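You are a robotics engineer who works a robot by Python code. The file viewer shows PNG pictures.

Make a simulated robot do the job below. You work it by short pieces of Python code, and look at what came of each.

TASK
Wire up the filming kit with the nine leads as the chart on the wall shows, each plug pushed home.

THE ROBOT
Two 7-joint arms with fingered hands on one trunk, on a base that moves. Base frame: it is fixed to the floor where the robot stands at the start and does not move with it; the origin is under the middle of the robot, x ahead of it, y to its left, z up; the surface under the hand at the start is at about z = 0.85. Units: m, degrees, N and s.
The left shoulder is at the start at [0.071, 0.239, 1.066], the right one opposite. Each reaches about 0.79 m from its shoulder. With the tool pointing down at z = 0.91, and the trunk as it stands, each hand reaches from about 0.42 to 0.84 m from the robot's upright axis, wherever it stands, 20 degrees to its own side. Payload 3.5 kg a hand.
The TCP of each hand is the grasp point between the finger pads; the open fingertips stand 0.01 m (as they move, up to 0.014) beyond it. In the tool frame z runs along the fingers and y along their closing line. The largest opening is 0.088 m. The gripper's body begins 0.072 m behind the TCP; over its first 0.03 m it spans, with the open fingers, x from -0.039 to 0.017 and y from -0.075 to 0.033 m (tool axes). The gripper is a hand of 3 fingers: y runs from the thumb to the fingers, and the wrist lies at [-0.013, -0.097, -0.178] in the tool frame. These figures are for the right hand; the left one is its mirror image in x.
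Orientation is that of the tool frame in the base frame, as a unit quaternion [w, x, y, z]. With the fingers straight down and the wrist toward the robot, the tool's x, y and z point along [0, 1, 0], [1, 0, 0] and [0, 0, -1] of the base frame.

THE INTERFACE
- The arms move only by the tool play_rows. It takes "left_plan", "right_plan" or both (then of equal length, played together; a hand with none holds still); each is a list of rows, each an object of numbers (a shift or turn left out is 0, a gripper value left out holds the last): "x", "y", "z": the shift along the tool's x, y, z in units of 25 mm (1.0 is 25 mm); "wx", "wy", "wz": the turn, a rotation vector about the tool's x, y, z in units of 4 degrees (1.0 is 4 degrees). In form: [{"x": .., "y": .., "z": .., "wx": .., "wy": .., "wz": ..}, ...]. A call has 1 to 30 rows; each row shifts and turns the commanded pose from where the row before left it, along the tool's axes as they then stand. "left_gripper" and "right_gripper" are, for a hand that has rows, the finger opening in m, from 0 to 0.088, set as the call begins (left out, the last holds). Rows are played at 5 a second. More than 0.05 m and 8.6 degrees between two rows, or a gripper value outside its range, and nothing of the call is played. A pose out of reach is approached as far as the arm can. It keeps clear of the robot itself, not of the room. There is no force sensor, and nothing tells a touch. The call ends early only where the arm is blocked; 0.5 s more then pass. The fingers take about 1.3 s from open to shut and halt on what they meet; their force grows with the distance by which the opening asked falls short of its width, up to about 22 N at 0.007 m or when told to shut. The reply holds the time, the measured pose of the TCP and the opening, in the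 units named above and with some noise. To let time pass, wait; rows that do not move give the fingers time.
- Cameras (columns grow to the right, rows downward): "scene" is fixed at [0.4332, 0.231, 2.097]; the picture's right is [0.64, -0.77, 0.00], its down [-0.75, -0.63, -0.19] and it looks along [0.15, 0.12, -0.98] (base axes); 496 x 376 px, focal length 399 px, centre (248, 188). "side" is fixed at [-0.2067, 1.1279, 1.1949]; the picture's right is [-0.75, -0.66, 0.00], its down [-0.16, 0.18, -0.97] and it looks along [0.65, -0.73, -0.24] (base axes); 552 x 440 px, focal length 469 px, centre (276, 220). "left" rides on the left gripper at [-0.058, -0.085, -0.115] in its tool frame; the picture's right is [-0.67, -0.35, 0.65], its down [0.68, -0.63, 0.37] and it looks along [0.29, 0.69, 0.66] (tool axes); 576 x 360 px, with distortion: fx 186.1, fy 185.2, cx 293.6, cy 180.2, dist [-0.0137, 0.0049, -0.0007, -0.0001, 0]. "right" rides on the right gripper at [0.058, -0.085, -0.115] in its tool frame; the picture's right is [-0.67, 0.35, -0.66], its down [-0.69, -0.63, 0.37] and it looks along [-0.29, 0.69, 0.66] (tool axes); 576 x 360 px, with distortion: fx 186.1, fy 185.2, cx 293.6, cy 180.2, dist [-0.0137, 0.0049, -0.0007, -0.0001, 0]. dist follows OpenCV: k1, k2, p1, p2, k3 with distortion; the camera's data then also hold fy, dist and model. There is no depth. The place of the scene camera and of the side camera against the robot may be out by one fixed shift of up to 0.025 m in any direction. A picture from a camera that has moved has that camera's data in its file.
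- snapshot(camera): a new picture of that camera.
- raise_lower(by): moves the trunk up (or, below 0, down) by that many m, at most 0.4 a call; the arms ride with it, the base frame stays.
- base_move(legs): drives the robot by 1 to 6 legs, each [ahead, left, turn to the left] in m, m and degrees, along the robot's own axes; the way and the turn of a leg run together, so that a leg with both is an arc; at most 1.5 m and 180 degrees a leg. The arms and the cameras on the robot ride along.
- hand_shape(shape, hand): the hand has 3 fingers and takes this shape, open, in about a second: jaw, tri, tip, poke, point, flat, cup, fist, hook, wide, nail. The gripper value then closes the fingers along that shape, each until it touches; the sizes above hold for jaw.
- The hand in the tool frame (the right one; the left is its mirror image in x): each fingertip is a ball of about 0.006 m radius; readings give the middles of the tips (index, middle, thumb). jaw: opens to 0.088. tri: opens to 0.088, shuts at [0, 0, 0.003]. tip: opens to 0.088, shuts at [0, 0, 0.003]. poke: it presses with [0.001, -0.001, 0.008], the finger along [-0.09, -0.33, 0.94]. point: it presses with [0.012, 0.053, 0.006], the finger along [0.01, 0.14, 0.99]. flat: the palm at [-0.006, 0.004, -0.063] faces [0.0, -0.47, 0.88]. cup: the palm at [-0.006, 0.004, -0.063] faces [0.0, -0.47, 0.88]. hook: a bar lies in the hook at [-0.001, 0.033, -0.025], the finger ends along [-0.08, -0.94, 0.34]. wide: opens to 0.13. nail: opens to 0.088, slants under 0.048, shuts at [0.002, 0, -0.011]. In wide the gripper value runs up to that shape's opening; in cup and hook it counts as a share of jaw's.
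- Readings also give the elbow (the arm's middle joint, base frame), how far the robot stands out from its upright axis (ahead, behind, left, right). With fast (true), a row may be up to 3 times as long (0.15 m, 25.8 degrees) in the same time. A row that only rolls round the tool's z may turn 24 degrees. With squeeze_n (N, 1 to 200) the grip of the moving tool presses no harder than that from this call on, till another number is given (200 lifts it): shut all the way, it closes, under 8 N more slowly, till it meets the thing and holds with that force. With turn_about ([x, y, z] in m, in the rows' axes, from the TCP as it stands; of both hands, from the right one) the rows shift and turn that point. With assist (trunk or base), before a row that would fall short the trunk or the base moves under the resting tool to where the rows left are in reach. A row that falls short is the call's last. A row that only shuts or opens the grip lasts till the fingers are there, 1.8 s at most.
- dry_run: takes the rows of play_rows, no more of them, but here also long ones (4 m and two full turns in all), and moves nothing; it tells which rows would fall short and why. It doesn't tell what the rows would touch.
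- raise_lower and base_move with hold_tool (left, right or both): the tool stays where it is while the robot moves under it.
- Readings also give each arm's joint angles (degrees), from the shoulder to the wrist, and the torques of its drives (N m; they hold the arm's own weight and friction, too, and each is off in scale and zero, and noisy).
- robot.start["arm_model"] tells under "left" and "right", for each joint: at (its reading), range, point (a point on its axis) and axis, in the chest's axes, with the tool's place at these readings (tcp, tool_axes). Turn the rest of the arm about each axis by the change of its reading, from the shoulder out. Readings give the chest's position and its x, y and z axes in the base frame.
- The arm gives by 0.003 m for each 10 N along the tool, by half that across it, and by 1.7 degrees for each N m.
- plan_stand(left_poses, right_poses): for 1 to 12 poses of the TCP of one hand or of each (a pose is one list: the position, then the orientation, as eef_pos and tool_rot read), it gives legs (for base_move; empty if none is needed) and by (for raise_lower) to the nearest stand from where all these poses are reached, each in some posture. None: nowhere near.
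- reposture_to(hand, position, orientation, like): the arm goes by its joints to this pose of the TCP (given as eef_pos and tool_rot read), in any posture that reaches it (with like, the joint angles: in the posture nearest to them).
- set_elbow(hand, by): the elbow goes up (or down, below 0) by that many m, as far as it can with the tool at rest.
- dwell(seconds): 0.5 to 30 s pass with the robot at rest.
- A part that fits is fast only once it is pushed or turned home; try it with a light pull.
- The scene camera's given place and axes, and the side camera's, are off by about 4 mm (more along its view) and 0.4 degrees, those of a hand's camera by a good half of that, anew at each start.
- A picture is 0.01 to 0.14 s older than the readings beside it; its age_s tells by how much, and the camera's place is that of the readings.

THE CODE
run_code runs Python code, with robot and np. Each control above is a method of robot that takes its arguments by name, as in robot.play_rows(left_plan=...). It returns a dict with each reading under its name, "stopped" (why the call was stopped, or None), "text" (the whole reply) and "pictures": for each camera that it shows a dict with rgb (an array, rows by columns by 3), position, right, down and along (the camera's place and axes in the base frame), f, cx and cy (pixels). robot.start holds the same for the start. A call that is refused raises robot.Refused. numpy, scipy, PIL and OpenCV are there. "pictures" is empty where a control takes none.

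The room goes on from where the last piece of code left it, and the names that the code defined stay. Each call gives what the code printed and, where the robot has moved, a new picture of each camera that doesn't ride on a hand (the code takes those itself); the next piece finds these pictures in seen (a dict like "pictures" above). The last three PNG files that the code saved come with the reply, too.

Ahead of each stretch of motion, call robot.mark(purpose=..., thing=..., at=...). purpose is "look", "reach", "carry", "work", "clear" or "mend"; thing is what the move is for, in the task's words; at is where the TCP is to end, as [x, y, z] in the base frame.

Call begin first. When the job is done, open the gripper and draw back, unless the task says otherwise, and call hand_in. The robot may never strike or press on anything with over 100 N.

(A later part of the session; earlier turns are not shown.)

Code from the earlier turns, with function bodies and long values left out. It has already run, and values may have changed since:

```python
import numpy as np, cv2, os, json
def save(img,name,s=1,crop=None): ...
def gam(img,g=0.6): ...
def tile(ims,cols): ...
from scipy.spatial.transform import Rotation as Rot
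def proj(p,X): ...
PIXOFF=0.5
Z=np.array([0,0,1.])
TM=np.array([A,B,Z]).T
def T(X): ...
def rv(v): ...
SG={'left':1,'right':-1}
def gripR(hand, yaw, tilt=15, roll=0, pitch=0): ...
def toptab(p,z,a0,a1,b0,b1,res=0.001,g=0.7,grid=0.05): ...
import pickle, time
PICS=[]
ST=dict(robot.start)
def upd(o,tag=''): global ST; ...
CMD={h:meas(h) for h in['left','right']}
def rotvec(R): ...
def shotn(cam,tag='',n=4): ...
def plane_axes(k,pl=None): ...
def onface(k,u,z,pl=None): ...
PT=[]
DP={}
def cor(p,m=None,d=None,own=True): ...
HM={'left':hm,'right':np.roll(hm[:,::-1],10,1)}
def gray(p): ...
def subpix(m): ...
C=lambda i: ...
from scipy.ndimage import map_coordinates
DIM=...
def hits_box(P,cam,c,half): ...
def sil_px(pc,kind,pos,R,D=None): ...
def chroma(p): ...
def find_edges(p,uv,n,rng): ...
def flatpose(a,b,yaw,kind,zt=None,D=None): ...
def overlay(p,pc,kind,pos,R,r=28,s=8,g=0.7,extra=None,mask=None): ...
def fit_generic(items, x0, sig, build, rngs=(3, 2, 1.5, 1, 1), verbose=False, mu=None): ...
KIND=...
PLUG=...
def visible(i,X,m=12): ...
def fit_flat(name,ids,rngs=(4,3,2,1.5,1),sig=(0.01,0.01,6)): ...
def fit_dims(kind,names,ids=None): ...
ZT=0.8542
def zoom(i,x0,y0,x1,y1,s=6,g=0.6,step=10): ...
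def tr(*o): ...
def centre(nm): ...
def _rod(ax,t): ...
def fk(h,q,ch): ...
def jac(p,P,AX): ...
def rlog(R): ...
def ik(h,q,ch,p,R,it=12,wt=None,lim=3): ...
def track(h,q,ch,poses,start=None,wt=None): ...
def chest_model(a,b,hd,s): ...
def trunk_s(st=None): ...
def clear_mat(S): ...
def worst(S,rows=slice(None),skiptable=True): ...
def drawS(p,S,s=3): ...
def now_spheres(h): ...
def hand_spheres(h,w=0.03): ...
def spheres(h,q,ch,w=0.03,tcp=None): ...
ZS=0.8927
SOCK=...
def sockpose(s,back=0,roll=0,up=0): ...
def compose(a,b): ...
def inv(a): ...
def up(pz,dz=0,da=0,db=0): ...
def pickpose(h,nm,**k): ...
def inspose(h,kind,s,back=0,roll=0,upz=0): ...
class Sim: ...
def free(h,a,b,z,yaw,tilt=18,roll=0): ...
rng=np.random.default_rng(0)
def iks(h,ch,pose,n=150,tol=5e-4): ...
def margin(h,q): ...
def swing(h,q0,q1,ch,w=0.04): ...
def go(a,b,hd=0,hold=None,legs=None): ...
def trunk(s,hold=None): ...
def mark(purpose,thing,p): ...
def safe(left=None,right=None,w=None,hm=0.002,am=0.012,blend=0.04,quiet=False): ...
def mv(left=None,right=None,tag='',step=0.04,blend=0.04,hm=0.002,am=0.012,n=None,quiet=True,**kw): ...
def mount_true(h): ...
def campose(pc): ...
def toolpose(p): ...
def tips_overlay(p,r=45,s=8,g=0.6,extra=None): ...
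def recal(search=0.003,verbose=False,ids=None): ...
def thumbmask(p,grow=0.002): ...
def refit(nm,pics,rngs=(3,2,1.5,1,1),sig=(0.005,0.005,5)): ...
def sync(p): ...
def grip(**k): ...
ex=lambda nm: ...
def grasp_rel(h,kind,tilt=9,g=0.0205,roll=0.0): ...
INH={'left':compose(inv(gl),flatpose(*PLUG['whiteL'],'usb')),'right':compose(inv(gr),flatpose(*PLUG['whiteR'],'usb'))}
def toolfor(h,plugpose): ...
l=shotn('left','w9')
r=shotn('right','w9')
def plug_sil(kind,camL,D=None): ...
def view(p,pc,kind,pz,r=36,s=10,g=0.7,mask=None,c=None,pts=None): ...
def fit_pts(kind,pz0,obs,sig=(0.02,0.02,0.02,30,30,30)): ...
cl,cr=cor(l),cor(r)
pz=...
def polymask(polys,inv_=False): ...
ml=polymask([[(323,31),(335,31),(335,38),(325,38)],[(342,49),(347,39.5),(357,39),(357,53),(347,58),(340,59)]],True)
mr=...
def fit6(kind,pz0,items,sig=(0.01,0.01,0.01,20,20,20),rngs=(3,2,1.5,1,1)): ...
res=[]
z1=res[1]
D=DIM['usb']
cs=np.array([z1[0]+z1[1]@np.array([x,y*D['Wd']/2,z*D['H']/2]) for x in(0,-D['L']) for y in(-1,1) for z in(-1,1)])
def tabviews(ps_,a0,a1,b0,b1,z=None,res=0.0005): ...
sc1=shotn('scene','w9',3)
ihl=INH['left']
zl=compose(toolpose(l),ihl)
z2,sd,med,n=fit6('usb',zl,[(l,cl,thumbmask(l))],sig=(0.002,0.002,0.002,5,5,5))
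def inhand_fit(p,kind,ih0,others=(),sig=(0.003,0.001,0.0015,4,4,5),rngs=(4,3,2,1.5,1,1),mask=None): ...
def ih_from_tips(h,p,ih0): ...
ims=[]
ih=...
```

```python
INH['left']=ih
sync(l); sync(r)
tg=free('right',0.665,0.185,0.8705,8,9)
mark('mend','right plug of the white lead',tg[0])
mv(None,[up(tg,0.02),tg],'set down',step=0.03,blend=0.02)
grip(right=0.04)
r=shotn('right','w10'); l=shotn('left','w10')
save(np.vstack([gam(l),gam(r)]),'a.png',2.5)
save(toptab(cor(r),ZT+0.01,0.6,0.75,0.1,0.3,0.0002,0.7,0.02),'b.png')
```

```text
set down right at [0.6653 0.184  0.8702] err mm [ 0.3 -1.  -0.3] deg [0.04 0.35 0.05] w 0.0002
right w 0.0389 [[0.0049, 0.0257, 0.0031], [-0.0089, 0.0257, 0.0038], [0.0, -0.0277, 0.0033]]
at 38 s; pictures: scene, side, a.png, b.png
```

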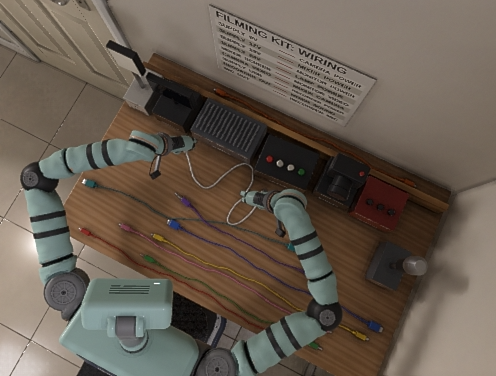

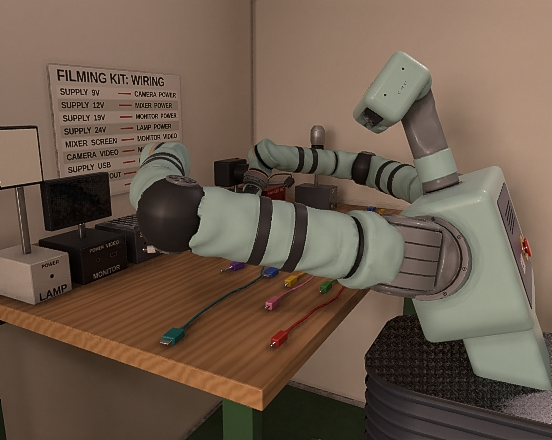

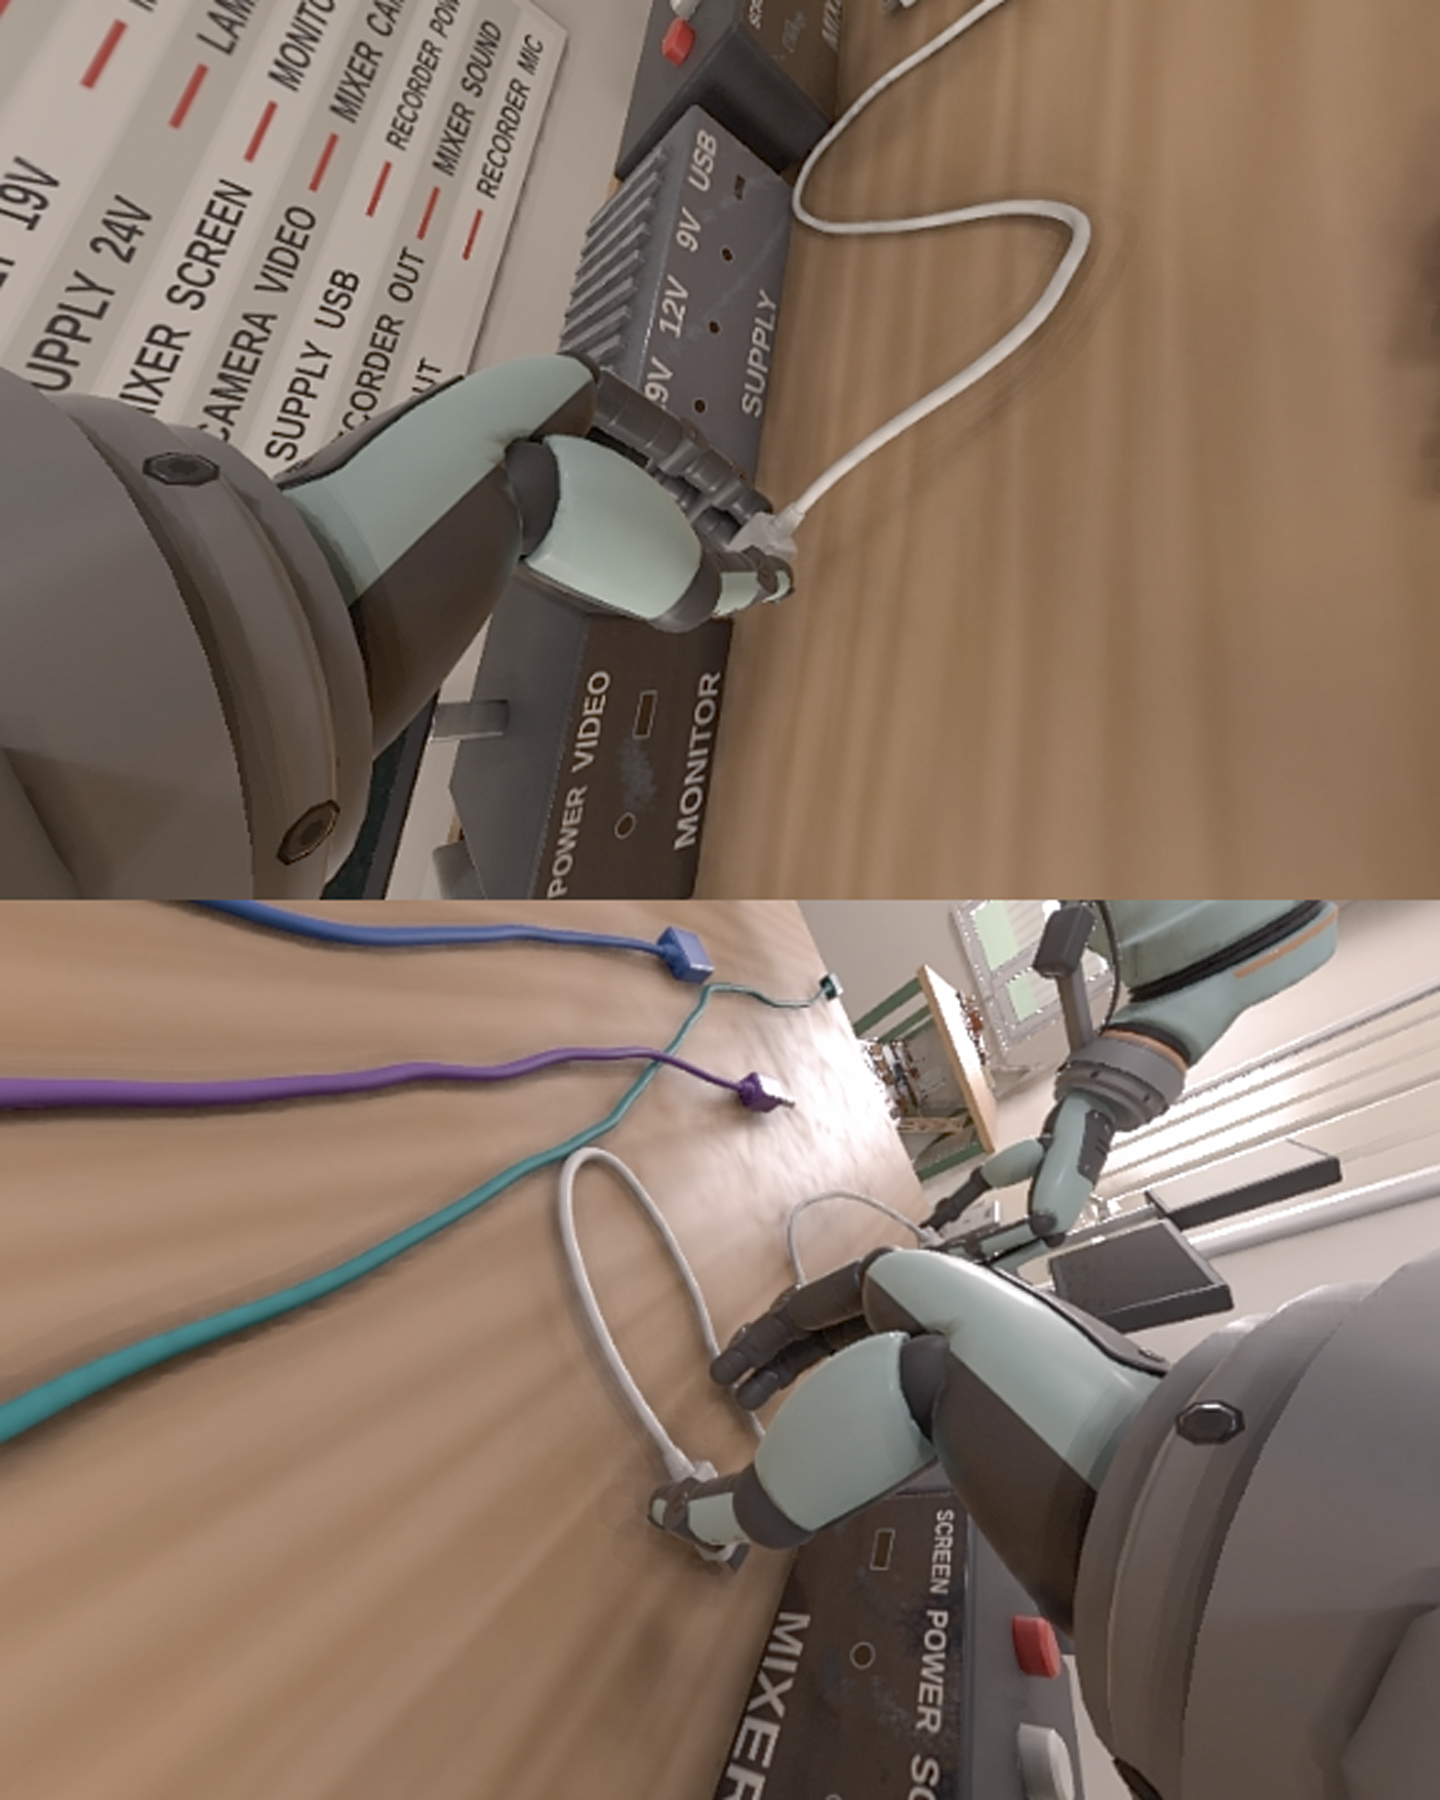

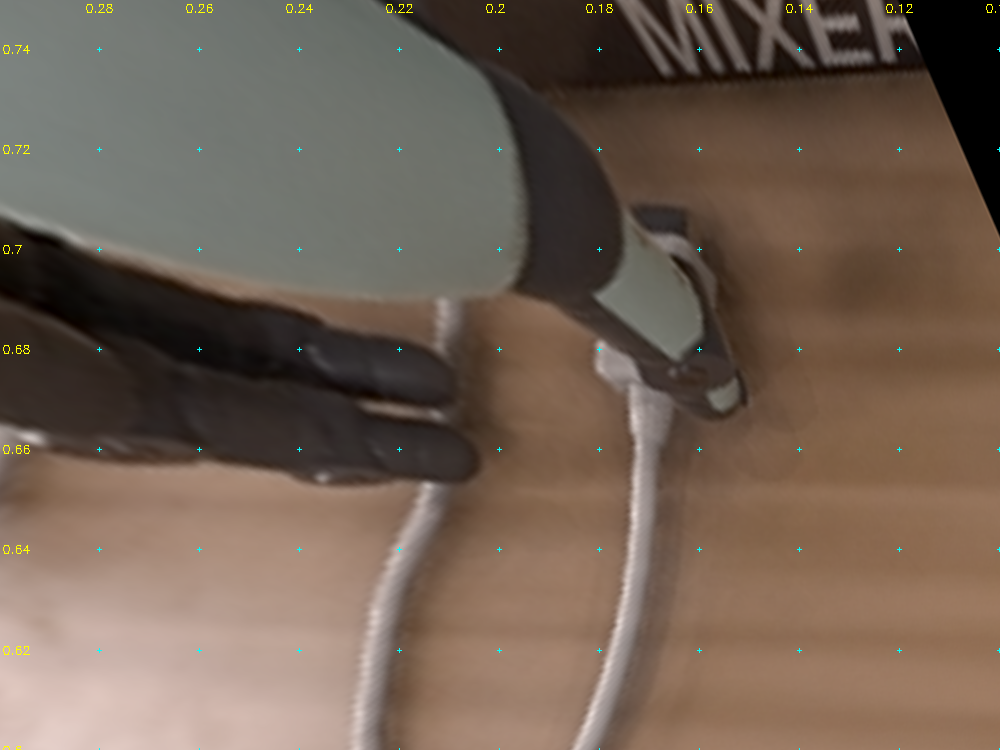

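```python
PLUG['whiteR']=[0.706,0.173,0]
refit('whiteR',[r],(5,4,3,2,1.5,1,1))
print(ST['left_fingertips'],ST['left_width'])
ih,z,m=inhand_fit(l,'usb',INH['left'])
l9=[q for q in PICS if q['tag']=='w9' and q['cam']=='left'][0]
c0=(305,215)
save(tile([view(r,cor(r),'usb',flatpose(*PLUG['whiteR'],'usb'),30,10,mask=thumbmask(r)),view(l,cor(l),'usb',z,30,10,mask=m,c=c0),view(l9,cor(l9),'usb',compose(toolpose(l9),INH['left']),30,10,mask=m,c=c0)],3),'a.png')
```

```text
whiteR [0.706 0.173 0.   ] -> [ 0.7038  0.171  -3.7201] med 0.18 22
[[-0.0054, 0.0075, 0.0031], [0.0084, 0.0078, 0.0042], [0.0014, -0.0159, 0.0026]] 0.0035
w10 left in hand [ 0.0221 -0.005   0.0055] rot [-0.7  0.1 -0.6] med 0.16 42 tips(plug mm) [[-27.8, -12.0, -0.7], [-14.0, -12.5, -0.0], [-20.7, 11.3, -0.2]]
at 38 s; pictures: a.png
```

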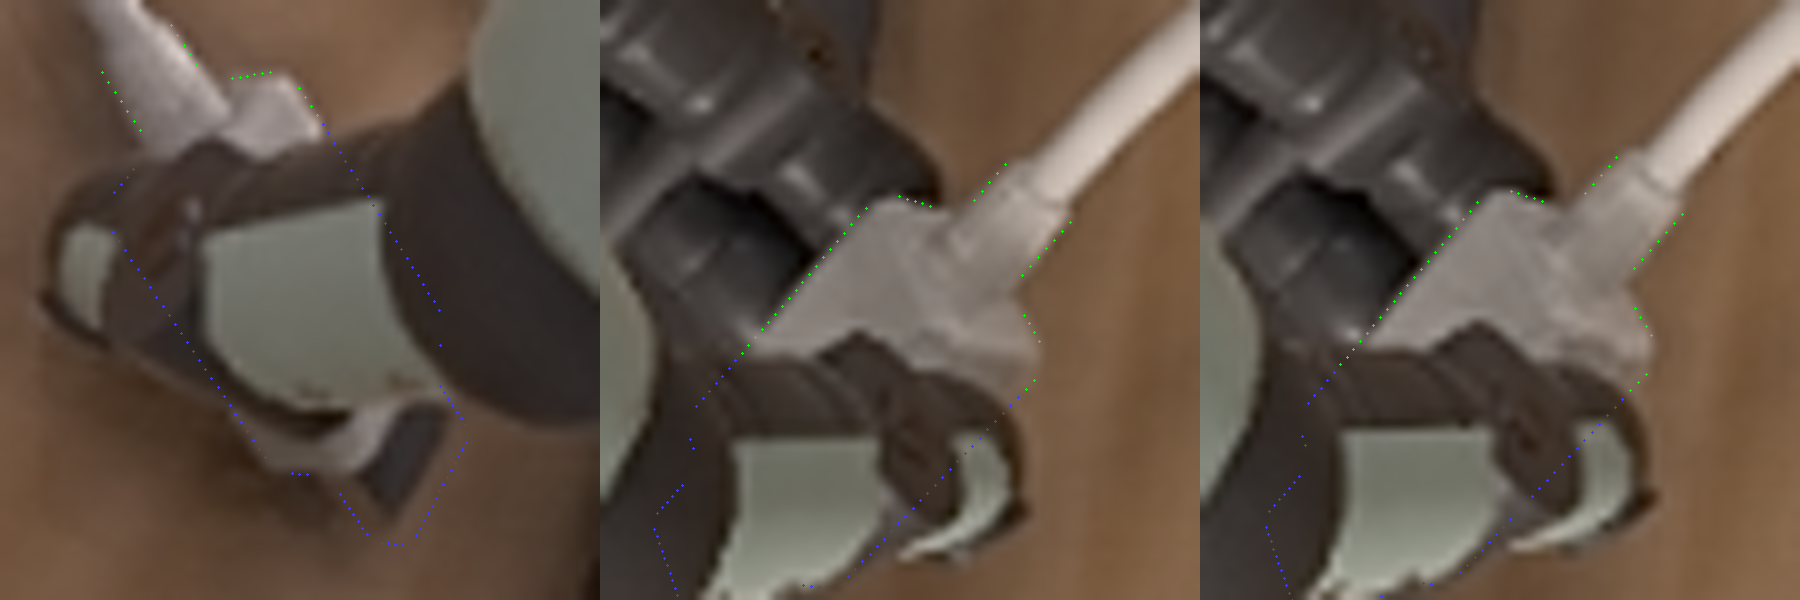

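```python
def grasp_rel(h,kind,tilt=9,g=0.017,roll=0.0):
    Rr=TM.T@gripR(h,0,tilt)@rv([-roll,0,0]); ht=0.0035+0.005*np.sin(np.radians(tilt))*0.5+(0.0015 if kind=='big' else 0)
    return np.array([-g,0,ht-DIM[kind]['H']/2])-Rr@np.array([0,-0.002,0.003]),Rr
sync(l); sync(r); PLUG['whiteR'][2]=-2
gr=pickpose('right','whiteR'); dl=(np.r_[CMD['left'][0][:2],0.8622],CMD['left'][1])
mark('mend','plugs of the white USB lead',gr[0])
mv([dl],[up(gr,0.014),up(gr,0.004)],'regrip',step=0.012,blend=0.01,right_gripper=0.034,hm=0.0)
grip(left=0.034)
l=shotn('left','w11'); r=shotn('right','w11')
zl=compose(toolpose(l),INH['left']); PLUG['whiteL']=[*T(zl[0])[:2],45]
refit('whiteR',[r],(4,3,2,1.5,1,1)); refit('whiteL',[l],(5,4,3,2,1.5,1,1))
save(tile([view(p,cor(p),'usb',flatpose(*PLUG[nm],'usb'),34,10,mask=thumbmask(p)) for p,nm in((l,'whiteL'),(r,'whiteR'))],2),'a.png')
```

```text
regrip left at [0.7123 0.4468 0.8621] err mm [ 1.9  0.1 -0.1] deg [-0.11  0.04  0.02] w 0.0041
  regrip right at [0.6851 0.175  0.8646] err mm [-1.3  1.4 -0.5] deg [-0.02 -0.22 -0.19] w 0.0334
left w 0.0337 [[-0.0048, 0.0226, 0.0038], [0.0093, 0.0231, 0.0045], [-0.0007, -0.0235, 0.0031]]
whiteR [ 0.7038  0.171  -2.    ] -> [ 0.7029  0.1709 -4.8117] med 0.09 62
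whiteL [ 0.7217  0.466  45.    ] -> [ 0.7189  0.4661 46.3134] med 0.31 41
at 42 s; pictures: scene, side, a.png
```

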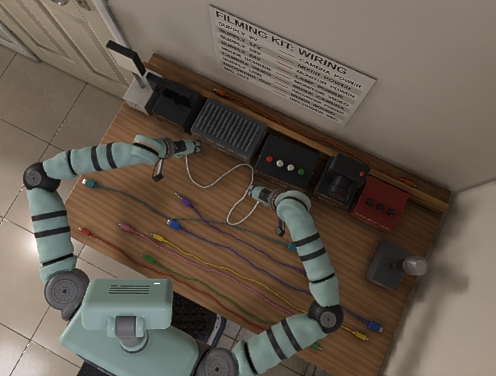

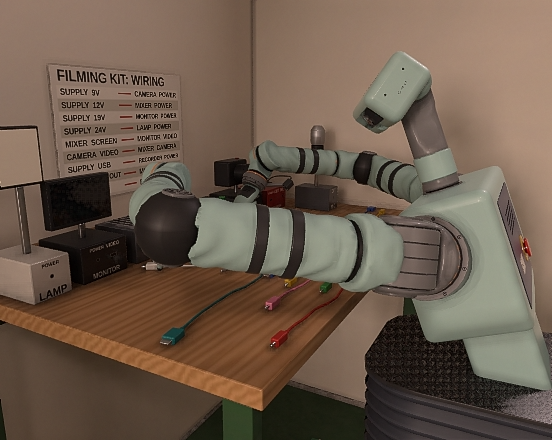

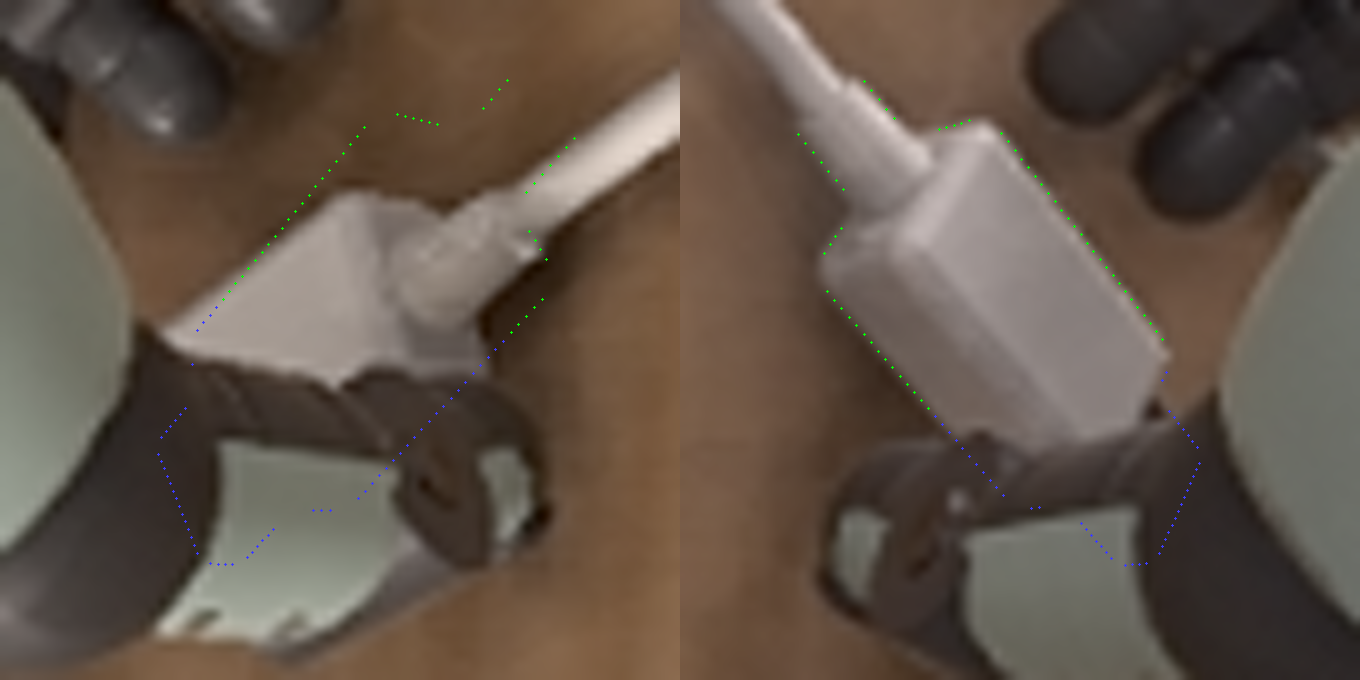

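```python
def edge_score(p,pc,kind,pz,mask):
    P,uv,n,it=sil_px(pc,kind,*pz); H,Wd=p['rgb'].shape[:2]
    ok=(uv[:,0]>2)&(uv[:,1]>2)&(uv[:,0]<Wd-2)&(uv[:,1]<H-2)
    if mask is not None: ok&=mask[np.clip(uv[:,1].astype(int),0,H-1),np.clip(uv[:,0].astype(int),0,Wd-1)]==0
    if ok.sum()<10: return 0
    ch=chroma(p); f=lambda s:np.stack([map_coordinates(ch[:,:,c],[(uv+n*s-PIXOFF)[ok,1],(uv+n*s-PIXOFF)[ok,0]],order=1) for c in range(4)],1)
    return np.minimum(np.linalg.norm(f(0.8)-f(-0.8),axis=1),0.45).sum()/(ok.sum()+10)
def search(nm,p,dr=0.008,dy=20,n=40,quiet=False):
    k=KIND[nm[:-1]]; pc=cor(p); m=thumbmask(p,0.001) if p['cam'] in HM else None; x0=np.array(PLUG[nm]); best=[]
    for i in range(n):
        xs=x0+(rng.uniform(-1,1,3)*[dr,dr,dy] if i else 0)
        try: x,sd,med,nn=fit_generic([(p,pc,nm,m)],xs,(0.005,0.005,8),lambda x,key:(k,*flatpose(*x,k),None),(4,3,2,1.2))
        except Exception as e: continue
        best.append((edge_score(p,pc,k,flatpose(*x,k),m),x))
    best.sort(key=lambda t:-t[0]); PLUG[nm]=list(best[0][1]); print(nm,'search',np.round(x0,4),'->',np.round(best[0][1],4),round(best[0][0],3)); refit(nm,[p],(1.5,1,1))
t0=time.time(); search('whiteL',l,n=25); print(time.time()-t0)
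sync(r); gr=pickpose('right','whiteR')
mv(None,[gr],'down',n=2,hm=-0.01)
def grip(sq=None,**k):
    kw={} if sq is None else dict(squeeze_n=sq)
    o=upd(robot.play_rows(**{h+'_plan':[{}] for h in k},**{h+'_gripper':v for h,v in k.items()},**kw),'grip')
    for h in k: print(h,'w',ST[h+'_width'],ST[h+'_fingertips'])
    return o
grip(sq=14,right=0.0)
r=shotn('right','w12')
INH['right']=inv(grasp_rel('right','usb'))
ih,z,m=inhand_fit(r,'usb',ih_from_tips('right',r,INH['right'])); print('plug z',T(z[0])[2]-ZT,'tool z',toolpose(r)[0][2],gr[0][2])
save(tile([view(l,cor(l),'usb',flatpose(*PLUG['whiteL'],'usb'),34,10,mask=thumbmask(l)),view(r,cor(r),'usb',z,34,10,mask=m)],2),'a.png')
```

```text
whiteL search [ 0.7189  0.4661 46.3134] -> [ 0.7269  0.4682 32.4543] 0.354
whiteL [ 0.7269  0.4682 32.4543] -> [ 0.7269  0.4682 32.3417] med 0.11 34
2.8837313652038574
  down right at [0.6852 0.1753 0.8603] err mm [-0.5  0.9 -0.8] deg [ 0.12  0.01 -0.13] w 0.0334
right w 0.0118 [[0.0059, 0.0108, 0.0031], [-0.0092, 0.0117, 0.004], [-0.0002, -0.0133, 0.0017]]
w12 right in hand [-0.0174 -0.0024  0.0059] rot [ 0.3  0.4 -0.4] med 0.08 52 tips(plug mm) [[-23.5, 13.1, -1.1], [-8.5, 14.1, 0.5], [-17.6, -11.0, 1.4]]
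plug z 0.0038411488339151756 tool z 0.8611678751409242 0.861054151184386
at 44 s; pictures: scene, side, a.png
```

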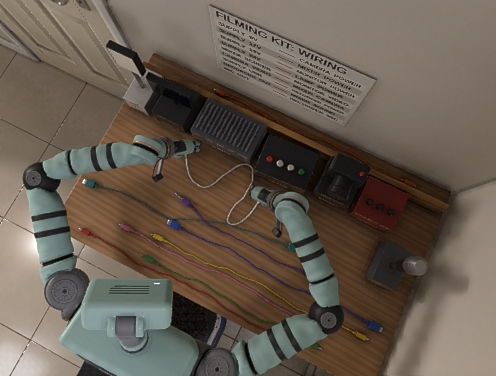

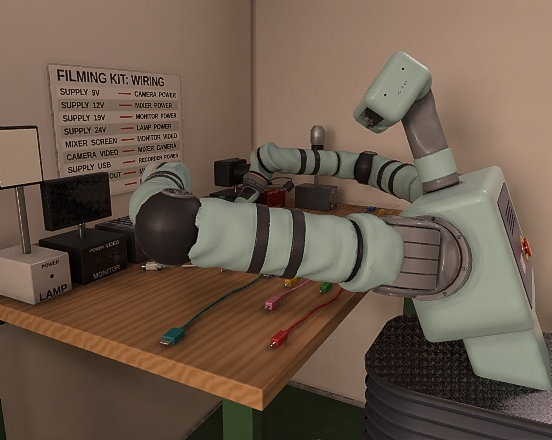

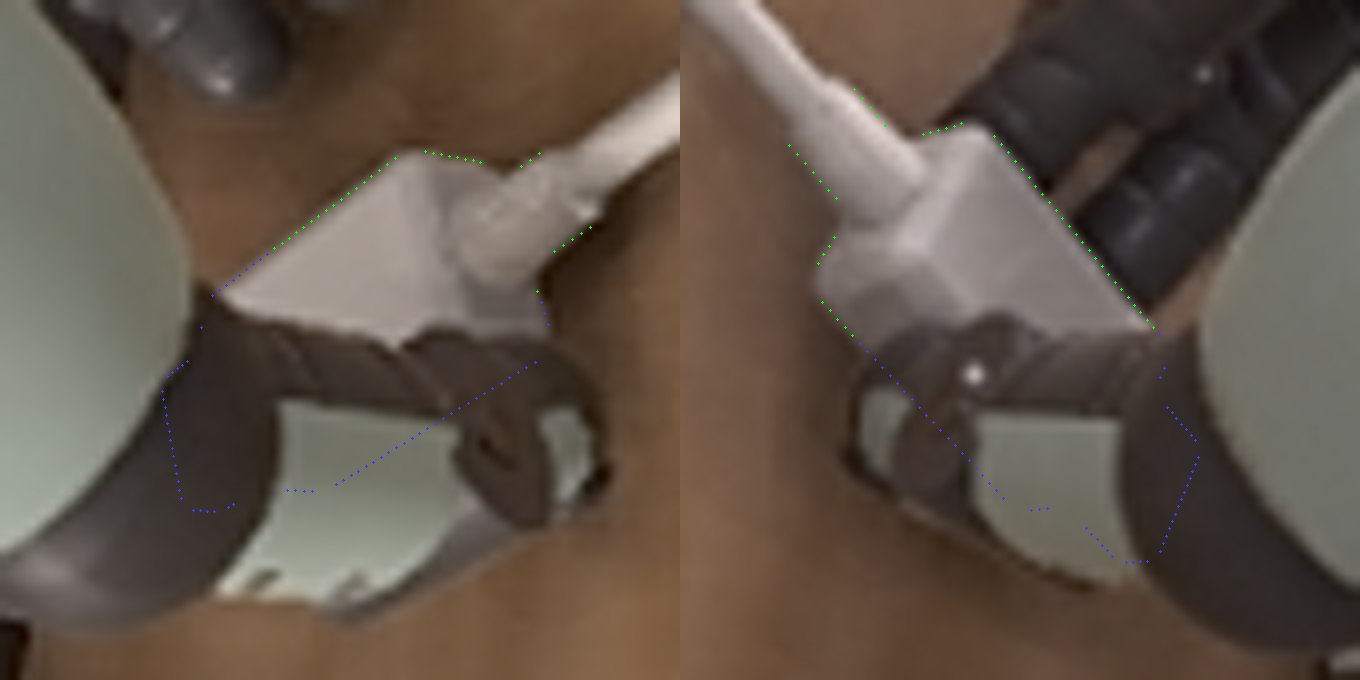

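```python
INH['right']=ih; sync(r)
tr_=toolfor('right',sockpose('sup USB',0.105,0,0.0))
mark('carry','white lead to SUPPLY USB',toolfor('right',sockpose('sup USB'))[0])
mv(None,[up(CMD['right'],0.025),tr_],'carry',step=0.025,hm=-0.005)
l=shotn('left','w13'); r=shotn('right','w13'); print(ST['right_fingertips'])
ih,z,m=inhand_fit(r,'usb',INH['right'],rngs=(3,2,1.5,1,1))
print(proj(cor(l),z[0]))
save(tile([view(l,cor(l),'usb',z,40,9),view(r,cor(r),'usb',z,36,10,mask=m)],2),'a.png'); save(np.vstack([gam(l),gam(r)]),'b.png',1.5)
```

```text
carry right at [0.6343 0.2824 0.8957] err mm [-3.9  2.   0. ] deg [-0.13  0.23  0.16] w 0.0112
[[0.0057, 0.0102, 0.0026], [-0.009, 0.0113, 0.0028], [-0.0002, -0.0133, 0.0017]]
w13 right in hand [-0.0176 -0.0026  0.0058] rot [0.  0.2 1.3] med 0.11 51 tips(plug mm) [[-23.3, 13.1, -0.8], [-8.8, 14.0, 1.4], [-18.0, -10.4, 1.2]]
[[360.6475 -36.7143]]
Traceback (most recent call last):
  File "code48", line 9, in <module>
    save(tile([view(l,cor(l),'usb',z,40,9),view(r,cor(r),'usb',z,36,10,mask=m)],2),'a.png'); save(np.vstack([gam(l),gam(r)]),'b.png',1.5)
               ~~~~^^^^^^^^^^^^^^^^^^^^^^^
  File "code40", line 23, in view
    c=proj(pc,pz[0]-pz[1][:,0]*0.012)[0] if c is None else c; u,v=int(round(c[0])),int(round(c[1])); im=crop(p,u,v,r,s,g).astype(np.uint8).copy()
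                                                                                                        ~~~~^^^^^^^^^^^^^
  File "code3", line 13, in crop
    return np.clip(cv2.resize(im[v:v+2*r,u:u+2*r],None,fx=s,fy=s,interpolation=cv2.INTER_CUBIC),0,255)
                   ~~~~~~~~~~^^^^^^^^^^^^^^^^^^^^^^^^^^^^^^^^^^^^^^^^^^^^^^^^^^^^^^^^^^^^^^^^^^
cv2.error: OpenCV(4.12.0) /io/opencv/modules/imgproc/src/resize.cpp:4208: error: (-215:Assertion failed) !ssize.empty() in function 'resize'
at 46 s; pictures: scene, side
```

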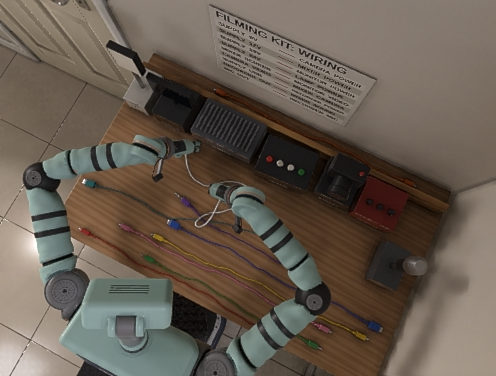

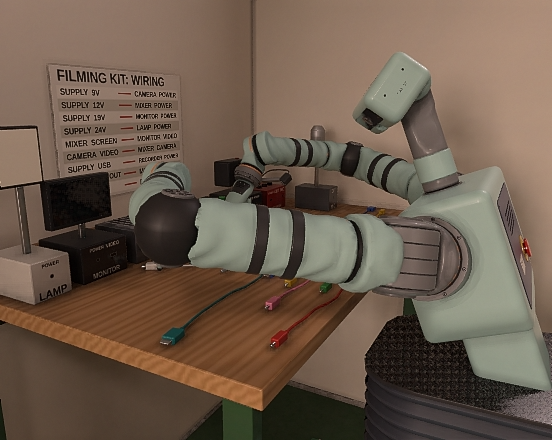

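```python
def camat(h,tp):
    c=compose(tp,mount_true(h)); q={k:v for k,v in PICS[2].items() if k in('f','fy','cx','cy','dist')}; q['position']=c[0]; q['right'],q['down'],q['along']=c[1].T; return q
def occluded(cam,X,S):
    d=X-cam; L=np.linalg.norm(d); d=d/L; t=np.clip((S[:,:3]-cam)@d,0,L); return (np.linalg.norm(cam+t[:,None]*d-S[:,:3],axis=1)-S[:,3])
def watch_info(hw,tpw,hi,tpi,ih,kind):
    pc=camat(hw,tpw); z=compose(tpi,ih); tip=z[0]+z[1][:,0]*DIM[kind]['tl']; S=hand_spheres(hi,DIM[kind]['Wd']-0.003)[:14]; S[:,:3]=tpi[0]+S[:,:3]@tpi[1].T
    v=(tip-pc['position'])@z[1]; uv=proj(pc,tip)[0]
    return dict(uv=np.round(uv),dist=round(np.linalg.norm(v),3),az=round(np.degrees(np.arctan2(abs(v[1]),v[0]))),el=round(np.degrees(np.arcsin(-v[2]/np.linalg.norm(v)))),tipfree=round(occluded(pc['position'],tip,S).min()*1000,1),basefree=round(occluded(pc['position'],z[0]+z[1][:,0]*0.002,S).min()*1000,1),own=bool(0<=uv[1]<360 and 0<=uv[0]<576 and HM[hw][int(uv[1]),int(uv[0])]))
gl=pickpose('left','whiteL')
for dz in(0.004,0.04,0.08):
  for back in(0.105,0.07,0.04,0.012):
    print(dz,back,watch_info('left',up(gl,dz),'right',toolfor('right',sockpose('sup USB',back)),ih,'usb'))
save(np.vstack([gam(l),gam(r)]),'b.png',2)
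```

```text
0.004 0.105 {'uv': array([312.,   6.]), 'dist': np.float64(0.233), 'az': 75, 'el': 19, 'tipfree': np.float64(5.7), 'basefree': np.float64(0.7), 'own': False}
0.004 0.07 {'uv': array([288.,  37.]), 'dist': np.float64(0.244), 'az': 67, 'el': 18, 'tipfree': np.float64(2.2), 'basefree': np.float64(-0.6), 'own': False}
0.004 0.04 {'uv': array([271.,  58.]), 'dist': np.float64(0.258), 'az': 60, 'el': 17, 'tipfree': np.float64(0.1), 'basefree': np.float64(-1.3), 'own': False}
0.004 0.012 {'uv': array([259.,  75.]), 'dist': np.float64(0.273), 'az': 55, 'el': 16, 'tipfree': np.float64(-0.6), 'basefree': np.float64(-2.1), 'own': False}
0.04 0.105 {'uv': array([337.,  35.]), 'dist': np.float64(0.247), 'az': 75, 'el': 27, 'tipfree': np.float64(4.3), 'basefree': np.float64(-2.0), 'own': False}
0.04 0.07 {'uv': array([312.,  60.]), 'dist': np.float64(0.258), 'az': 66, 'el': 26, 'tipfree': np.float64(0.1), 'basefree': np.float64(-4.6), 'own': False}
0.04 0.04 {'uv': array([295.,  77.]), 'dist': np.float64(0.27), 'az': 60, 'el': 24, 'tipfree': np.float64(-2.9), 'basefree': np.float64(-3.9), 'own': False}
0.04 0.012 {'uv': array([281.,  90.]), 'dist': np.float64(0.285), 'az': 55, 'el': 23, 'tipfree': np.float64(-4.5), 'basefree': np.float64(-1.9), 'own': False}
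0.08 0.105 {'uv': array([358.,  60.]), 'dist': np.float64(0.267), 'az': 75, 'el': 35, 'tipfree': np.float64(4.4), 'basefree': np.float64(-2.5), 'own': False}
0.08 0.07 {'uv': array([333.,  80.]), 'dist': np.float64(0.277), 'az': 66, 'el': 33, 'tipfree': np.float64(0.3), 'basefree': np.float64(-6.3), 'own': False}
0.08 0.04 {'uv': array([316.,  93.]), 'dist': np.float64(0.289), 'az': 60, 'el': 32, 'tipfree': np.float64(-3.0), 'basefree': np.float64(-6.4), 'own': False}
0.08 0.012 {'uv': array([302., 105.]), 'dist': np.float64(0.303), 'az': 55, 'el': 30, 'tipfree': np.float64(-5.8), 'basefree': np.float64(-3.8), 'own': False}
at 46 s; pictures: b.png
```

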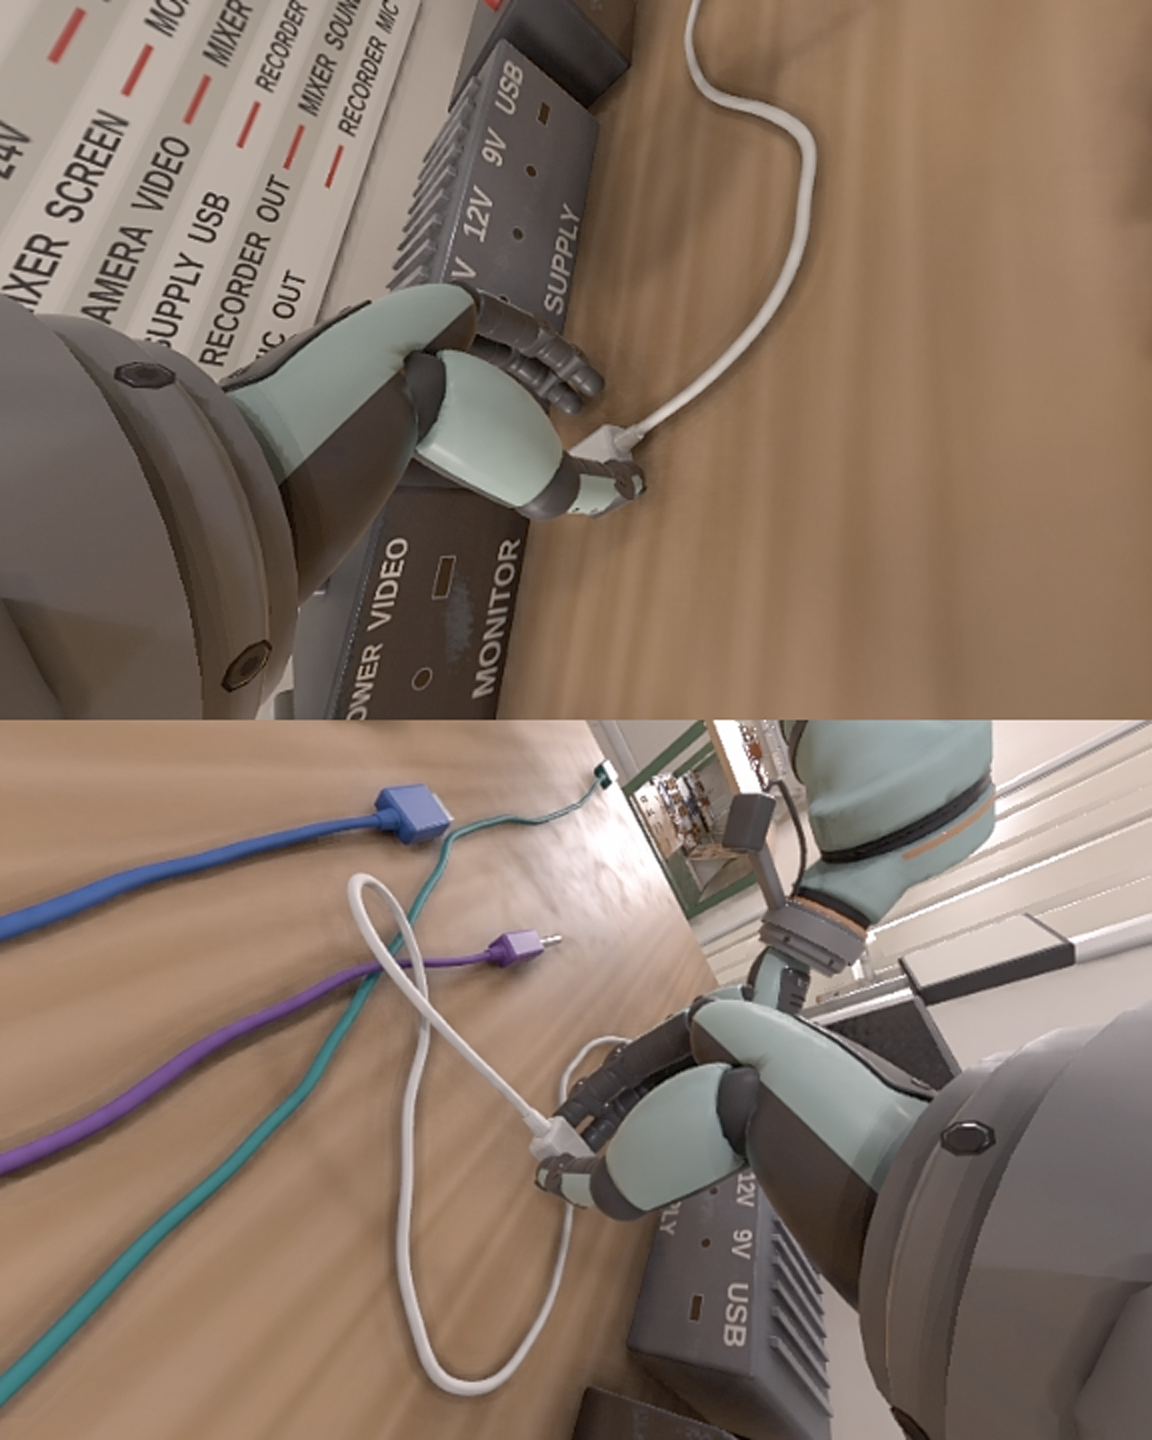

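```python
def crop(p,u,v,r=20,s=8,g=0.7):
    im=gam(p,g); k=r+300; im=np.pad(im,((k,k),(k,k),(0,0))); u=int(np.clip(round(u),-250,800))+300; v=int(np.clip(round(v),-250,600))+300
    return np.clip(cv2.resize(im[v:v+2*r,u:u+2*r],None,fx=s,fy=s,interpolation=cv2.INTER_CUBIC),0,255)
INH['right']=ih; sync(l); sync(r)
mv([up(gl,0.003)],[toolfor('right',sockpose('sup USB',0.088))],'approach',step=0.02,hm=0.0)
l=shotn('left','w14',6); r=shotn('right','w14',6)
recal()
ih,z,m=inhand_fit(r,'usb',INH['right'],rngs=(3,2,1.5,1,1))
save(tile([view(l,cor(l),'usb',z,30,12),view(r,cor(r),'usb',z,36,10,mask=m)],2),'a.png')
print(DP.get(l['id']),DP.get(r['id']))
```

```text
approach left at [0.7133 0.4556 0.8656] err mm [ 0.1 -1.5  1.5] deg [0.   0.14 0.15] w 0.0337
  approach right at [0.654  0.2808 0.8961] err mm [-1.  -0.1  0.6] deg [-0.15 -0.02 -0.22] w 0.0112
w14 right in hand [-0.0178 -0.0015  0.0043] rot [-0.6 -0.9 -1. ] med 0.13 50 tips(plug mm) [[-23.5, 11.6, -1.9], [-8.9, 12.8, 0.2], [-17.7, -11.9, -0.2]]
[ 0.0001  0.0002 -0.0001  0.042   0.065  -0.057 ] [-0.     -0.     -0.0001 -0.0016  0.002   0.    ]
at 48 s; pictures: scene, side, a.png
```

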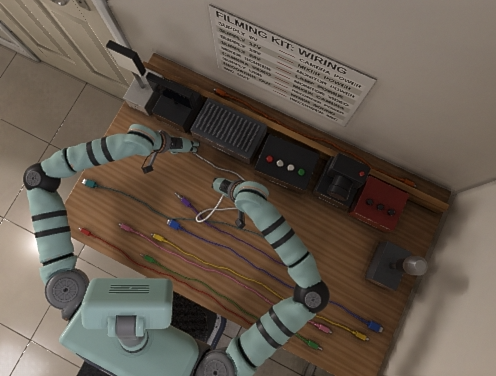

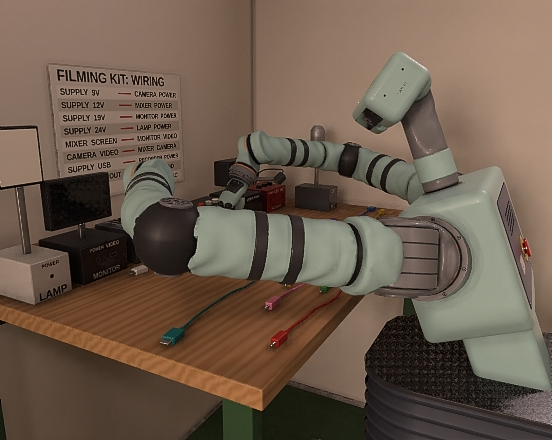

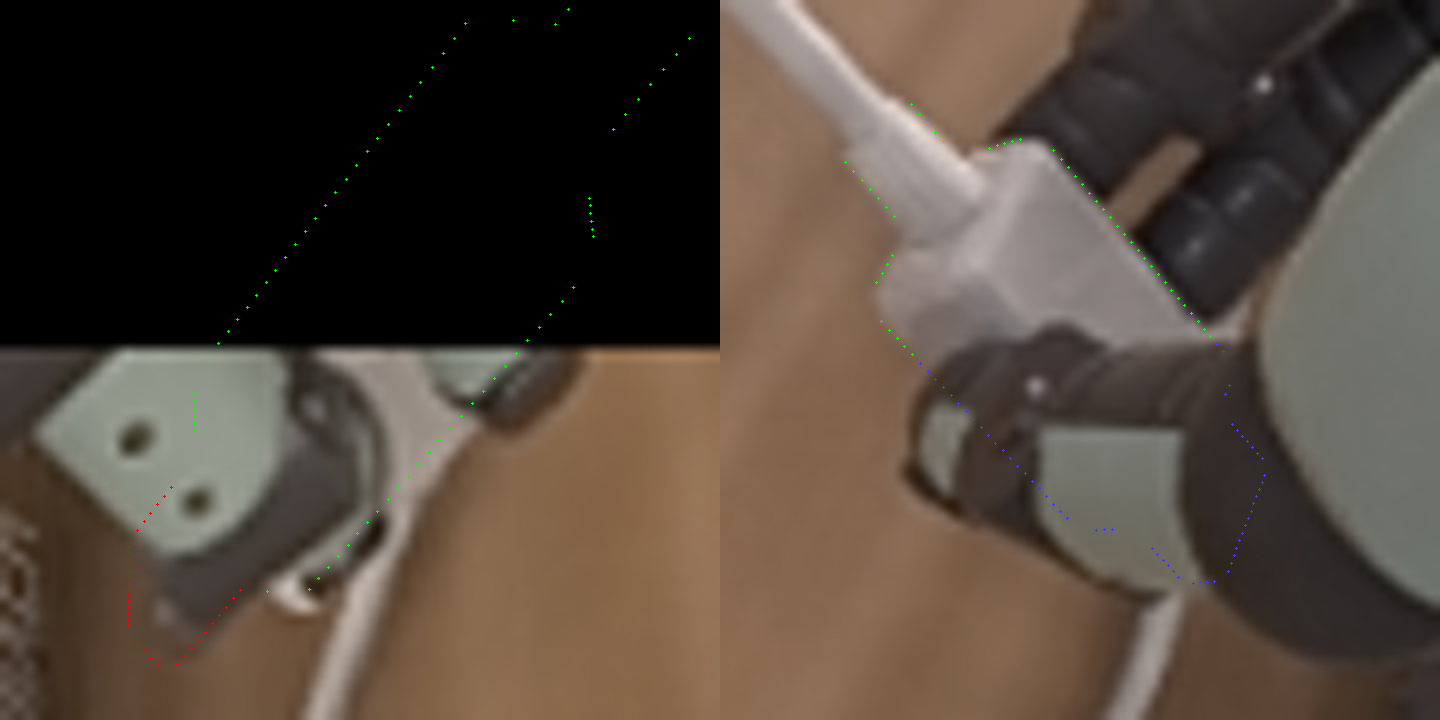

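```python
def mkmask(poly):
    m=np.zeros((360,576),np.uint8); cv2.fillPoly(m,[(np.array(poly)/2.5).astype(np.int32)],1); mr=np.roll(m[:,::-1],10,1); mr[140:,:12]=0; return {'left':m,'right':mr}
HMC=mkmask([(0,355),(270,450),(450,360),(580,340),(670,385),(730,435),(765,490),(810,540),(828,610),(770,665),(670,668),(520,590),(385,760),(335,900),(0,900)])
def handmask(p): return (HMC if p['st'][p['cam']+'_fingertips'][2][1]>-0.03 else HM)[p['cam']]
def rectp(p,pc,t,res,pad):
    O,U,N=plane_axes(t['k']); C_=onface(t['k'],t['u'],t['z']); v=C_-pc['position']; dist=np.linalg.norm(v); cs=v@N/dist
    if cs<0.3 or v@pc['along']/dist<0.4: return None
    u0=proj(pc,C_)[0]; H,Wd=p['rgb'].shape[:2]
    if not(0<u0[0]<Wd and 0<u0[1]<H): return None
    nx=int(round(t['hw']/res))+pad; ny=int(round(t['hh']/res))+pad
    gu,gz=np.meshgrid(t['u']-np.arange(-nx,nx+1)*res,t['z']-np.arange(-ny,ny+1)*res)
    X=O+gu.reshape(-1,1)*U+gz.reshape(-1,1)*Z
    uv=(proj(pc,X)-PIXOFF).astype(np.float32); sh=gu.shape
    ui=uv.reshape(*sh,2)[pad:sh[0]-pad,pad:sh[1]-pad].reshape(-1,2)
    if ui.min()<1 or ui[:,0].max()>Wd-2 or ui[:,1].max()>H-2: return None
    if p['cam'] in HM and handmask(p)[ui[:,1].astype(int),ui[:,0].astype(int)].mean()>0.02: return None
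    J=np.array([proj(pc,C_+U*0.001)[0]-u0,proj(pc,C_+Z*0.001)[0]-u0]); pm=np.linalg.svd(J)[1].min()
    if t.get('small') and pm<0.3: return None
    return cv2.remap(gray(p),uv[:,0].reshape(sh),uv[:,1].reshape(sh),cv2.INTER_CUBIC,borderMode=cv2.BORDER_REPLICATE),pm
for s_,(k,u) in SOCK.items():
    if k=='mic': continue
    PT.append(dict(k=k,u=u,z=0.914,hw=0.016,hh=0.008,small=1)); PT.append(dict(k=k,u=u,z=ZS,hw=0.0115,hh=0.007,small=1,sock=s_))
for k,us in[('mix',(0.008,-0.022)),('rec',(0.012,-0.022)),('lamp',(0.02,-0.006))]:
    for u in us: PT.append(dict(k=k,u=u,z=0.865,hw=0.016,hh=0.008,small=1))
for t in PT:
    if abs(t['z']-0.87)<0.008 and not t.get('small'): t['z']=0.866; t['hh']=0.009
def bp(im,s): return cv2.GaussianBlur(im,(0,0),s)-cv2.GaussianBlur(im,(0,0),s*1.5+4)
t0=time.time(); recal(verbose=False); recal(0.002,verbose=True); print(time.time()-t0)
```

```text
obs 485 median px 0.052150956736403756
left [0.4221 1.2363 4.1711] [-0.1998  0.0863 -0.0262] sd [0.8 0.4 0.6] [0.05 0.04 0.05]
right [0.7015 1.6821 2.5167] [-0.0284 -0.1099  0.0168] sd [0.8 0.4 0.6] [0.06 0.04 0.05]
scene [0. 0. 0.] [0. 0. 0.] sd [15. 15. 15.] [0.5 0.5 0.5]
side [-5.4613 16.8339  7.4387] [ 0.0778  0.0139 -0.2853] sd [1.2 1.3 1. ] [0.04 0.06 0.05]
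lamp [0.7633 0.0015 0.648 ] sd 0.52 5.0
mon [ 0.7634 -0.1152  0.533 ] sd 0.38 0.21
sup [ 0.7631 -0.0894  0.355 ] sd 0.29 0.08
mix [0.7451 3.3844 0.152 ] sd 0.28 0.12
cam [ 0.7628  0.0329 -0.015 ] sd 0.38 0.23
rec [ 0.7561 -0.4315 -0.148 ] sd 0.54 0.58
chart [ 0.9677 -0.0996  0.26  ] sd 0.45 0.09
mic [ 0.599  0.    -0.249] sd 50.0 5.0
1 side start 56 med 0.07  
2 left start 36 med 0.05 [ 0.37  0.28 -0.12] [0.065 0.004 0.019]
3 right start 24 med 0.08 [ 0.04  0.48 -0.56] [-0.036  0.009  0.056]
4 left b1 21 med 0.09 [1.1  0.19 0.65] [-0.031 -0.103  0.042]
5 right b1 35 med 0.05 [-1.51  0.26  0.2 ] [-0.011  0.033  0.011]
6 left w1 24 med 0.07 [-0.25 -0.8  -0.05] [-0.013  0.02  -0.043]
7 right w1 20 med 0.06 [ 0.34  0.4  -0.41] [0.017 0.003 0.012]
8 left w2 19 med 0.04 [ 0.13  0.37 -0.81] [0.024 0.02  0.005]
9 right w2 14 med 0.05 [-0.05  0.61  0.38] [ 0.052  0.005 -0.008]
11 left w3 16 med 0.06 [ 0.13 -0.69  0.54] [-0.018 -0.02  -0.01 ]
12 right w3 20 med 0.08 [-0.01  0.4   0.42] [ 0.029 -0.009  0.009]
13 left w4 5 med 0.05 [-0.23  0.1  -0.17] [-0.011  0.007  0.012]
14 right w4 8 med 0.03 [-0.14 -0.16 -0.57] [-0.005  0.014 -0.   ]
15 left w5 open 2 med 0.02 [-0.01 -0.12 -0.14] [-0.003  0.004 -0.003]
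16 right w5 open 6 med 0.04 [ 0.08 -0.41 -0.06] [ 0.006  0.002 -0.013]
17 left w5 shut 2 med 0.01 [ 0.01 -0.09 -0.11] [-0.002  0.003 -0.002]
18 right w5 shut 6 med 0.04 [ 0.01 -0.81 -0.11] [-0.024  0.001 -0.018]
19 left w6 open 2 med 0.04 [-0.44  0.64  0.02] [0.01  0.007 0.021]
20 right w6 open 6 med 0.05 [0.44 0.2  0.54] [ 0.012 -0.022  0.001]
21 left w7 open 4 med 0.04 [ 0.4  -0.6   0.12] [-0.006 -0.009 -0.02 ]
22 right w7 open 7 med 0.02 [ 0.39 -0.39  0.27] [-0.008 -0.014 -0.014]
23 left w8 open 4 med 0.02 [-0.11  0.05  0.  ] [-0.001  0.002  0.003]
24 right w8 open 7 med 0.03 [ 0.17 -0.65  0.17] [-0.016 -0.009 -0.017]
25 left w8 shut 4 med 0.03 [-0.53  0.28 -0.32] [-0.003  0.016  0.014]
26 right w8 shut 7 med 0.03 [ 0.16 -0.57  0.17] [-0.013 -0.008 -0.015]
27 left w9 20 med 0.04 [0.37 0.41 0.11] [ 0.009 -0.     0.036]
30 right w10 6 med 0.04 [-0.4   0.15 -0.23] [0.005 0.018 0.007]
31 left w10 20 med 0.04 [0.4  0.54 0.06] [ 0.014 -0.004  0.038]
32 left w11 22 med 0.04 [ 0.17  0.25 -0.66] [-0.04  -0.058  0.015]
33 right w11 4 med 0.05 [ 0.17 -0.12 -0.35] [-0.004  0.005 -0.007]
34 right w12 3 med 0.07 [-0.86  0.83 -0.45] [0.005 0.023 0.027]
35 left w13 22 med 0.05 [-0.77 -0.85  0.73] [ 0.017  0.03  -0.037]
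36 right w13 6 med 0.13 [ 0.37 -0.43  0.74] [ 0.008 -0.032 -0.018]
37 left w14 24 med 0.04 [-0.04  0.37 -0.04] [ 0.041  0.065 -0.068]
38 right w14 3 med 0.09 [ 0.09 -0.11  0.06] [-0.005 -0.007 -0.004]
42.31710362434387
at 48 s; pictures: none, as the robot has not moved
```

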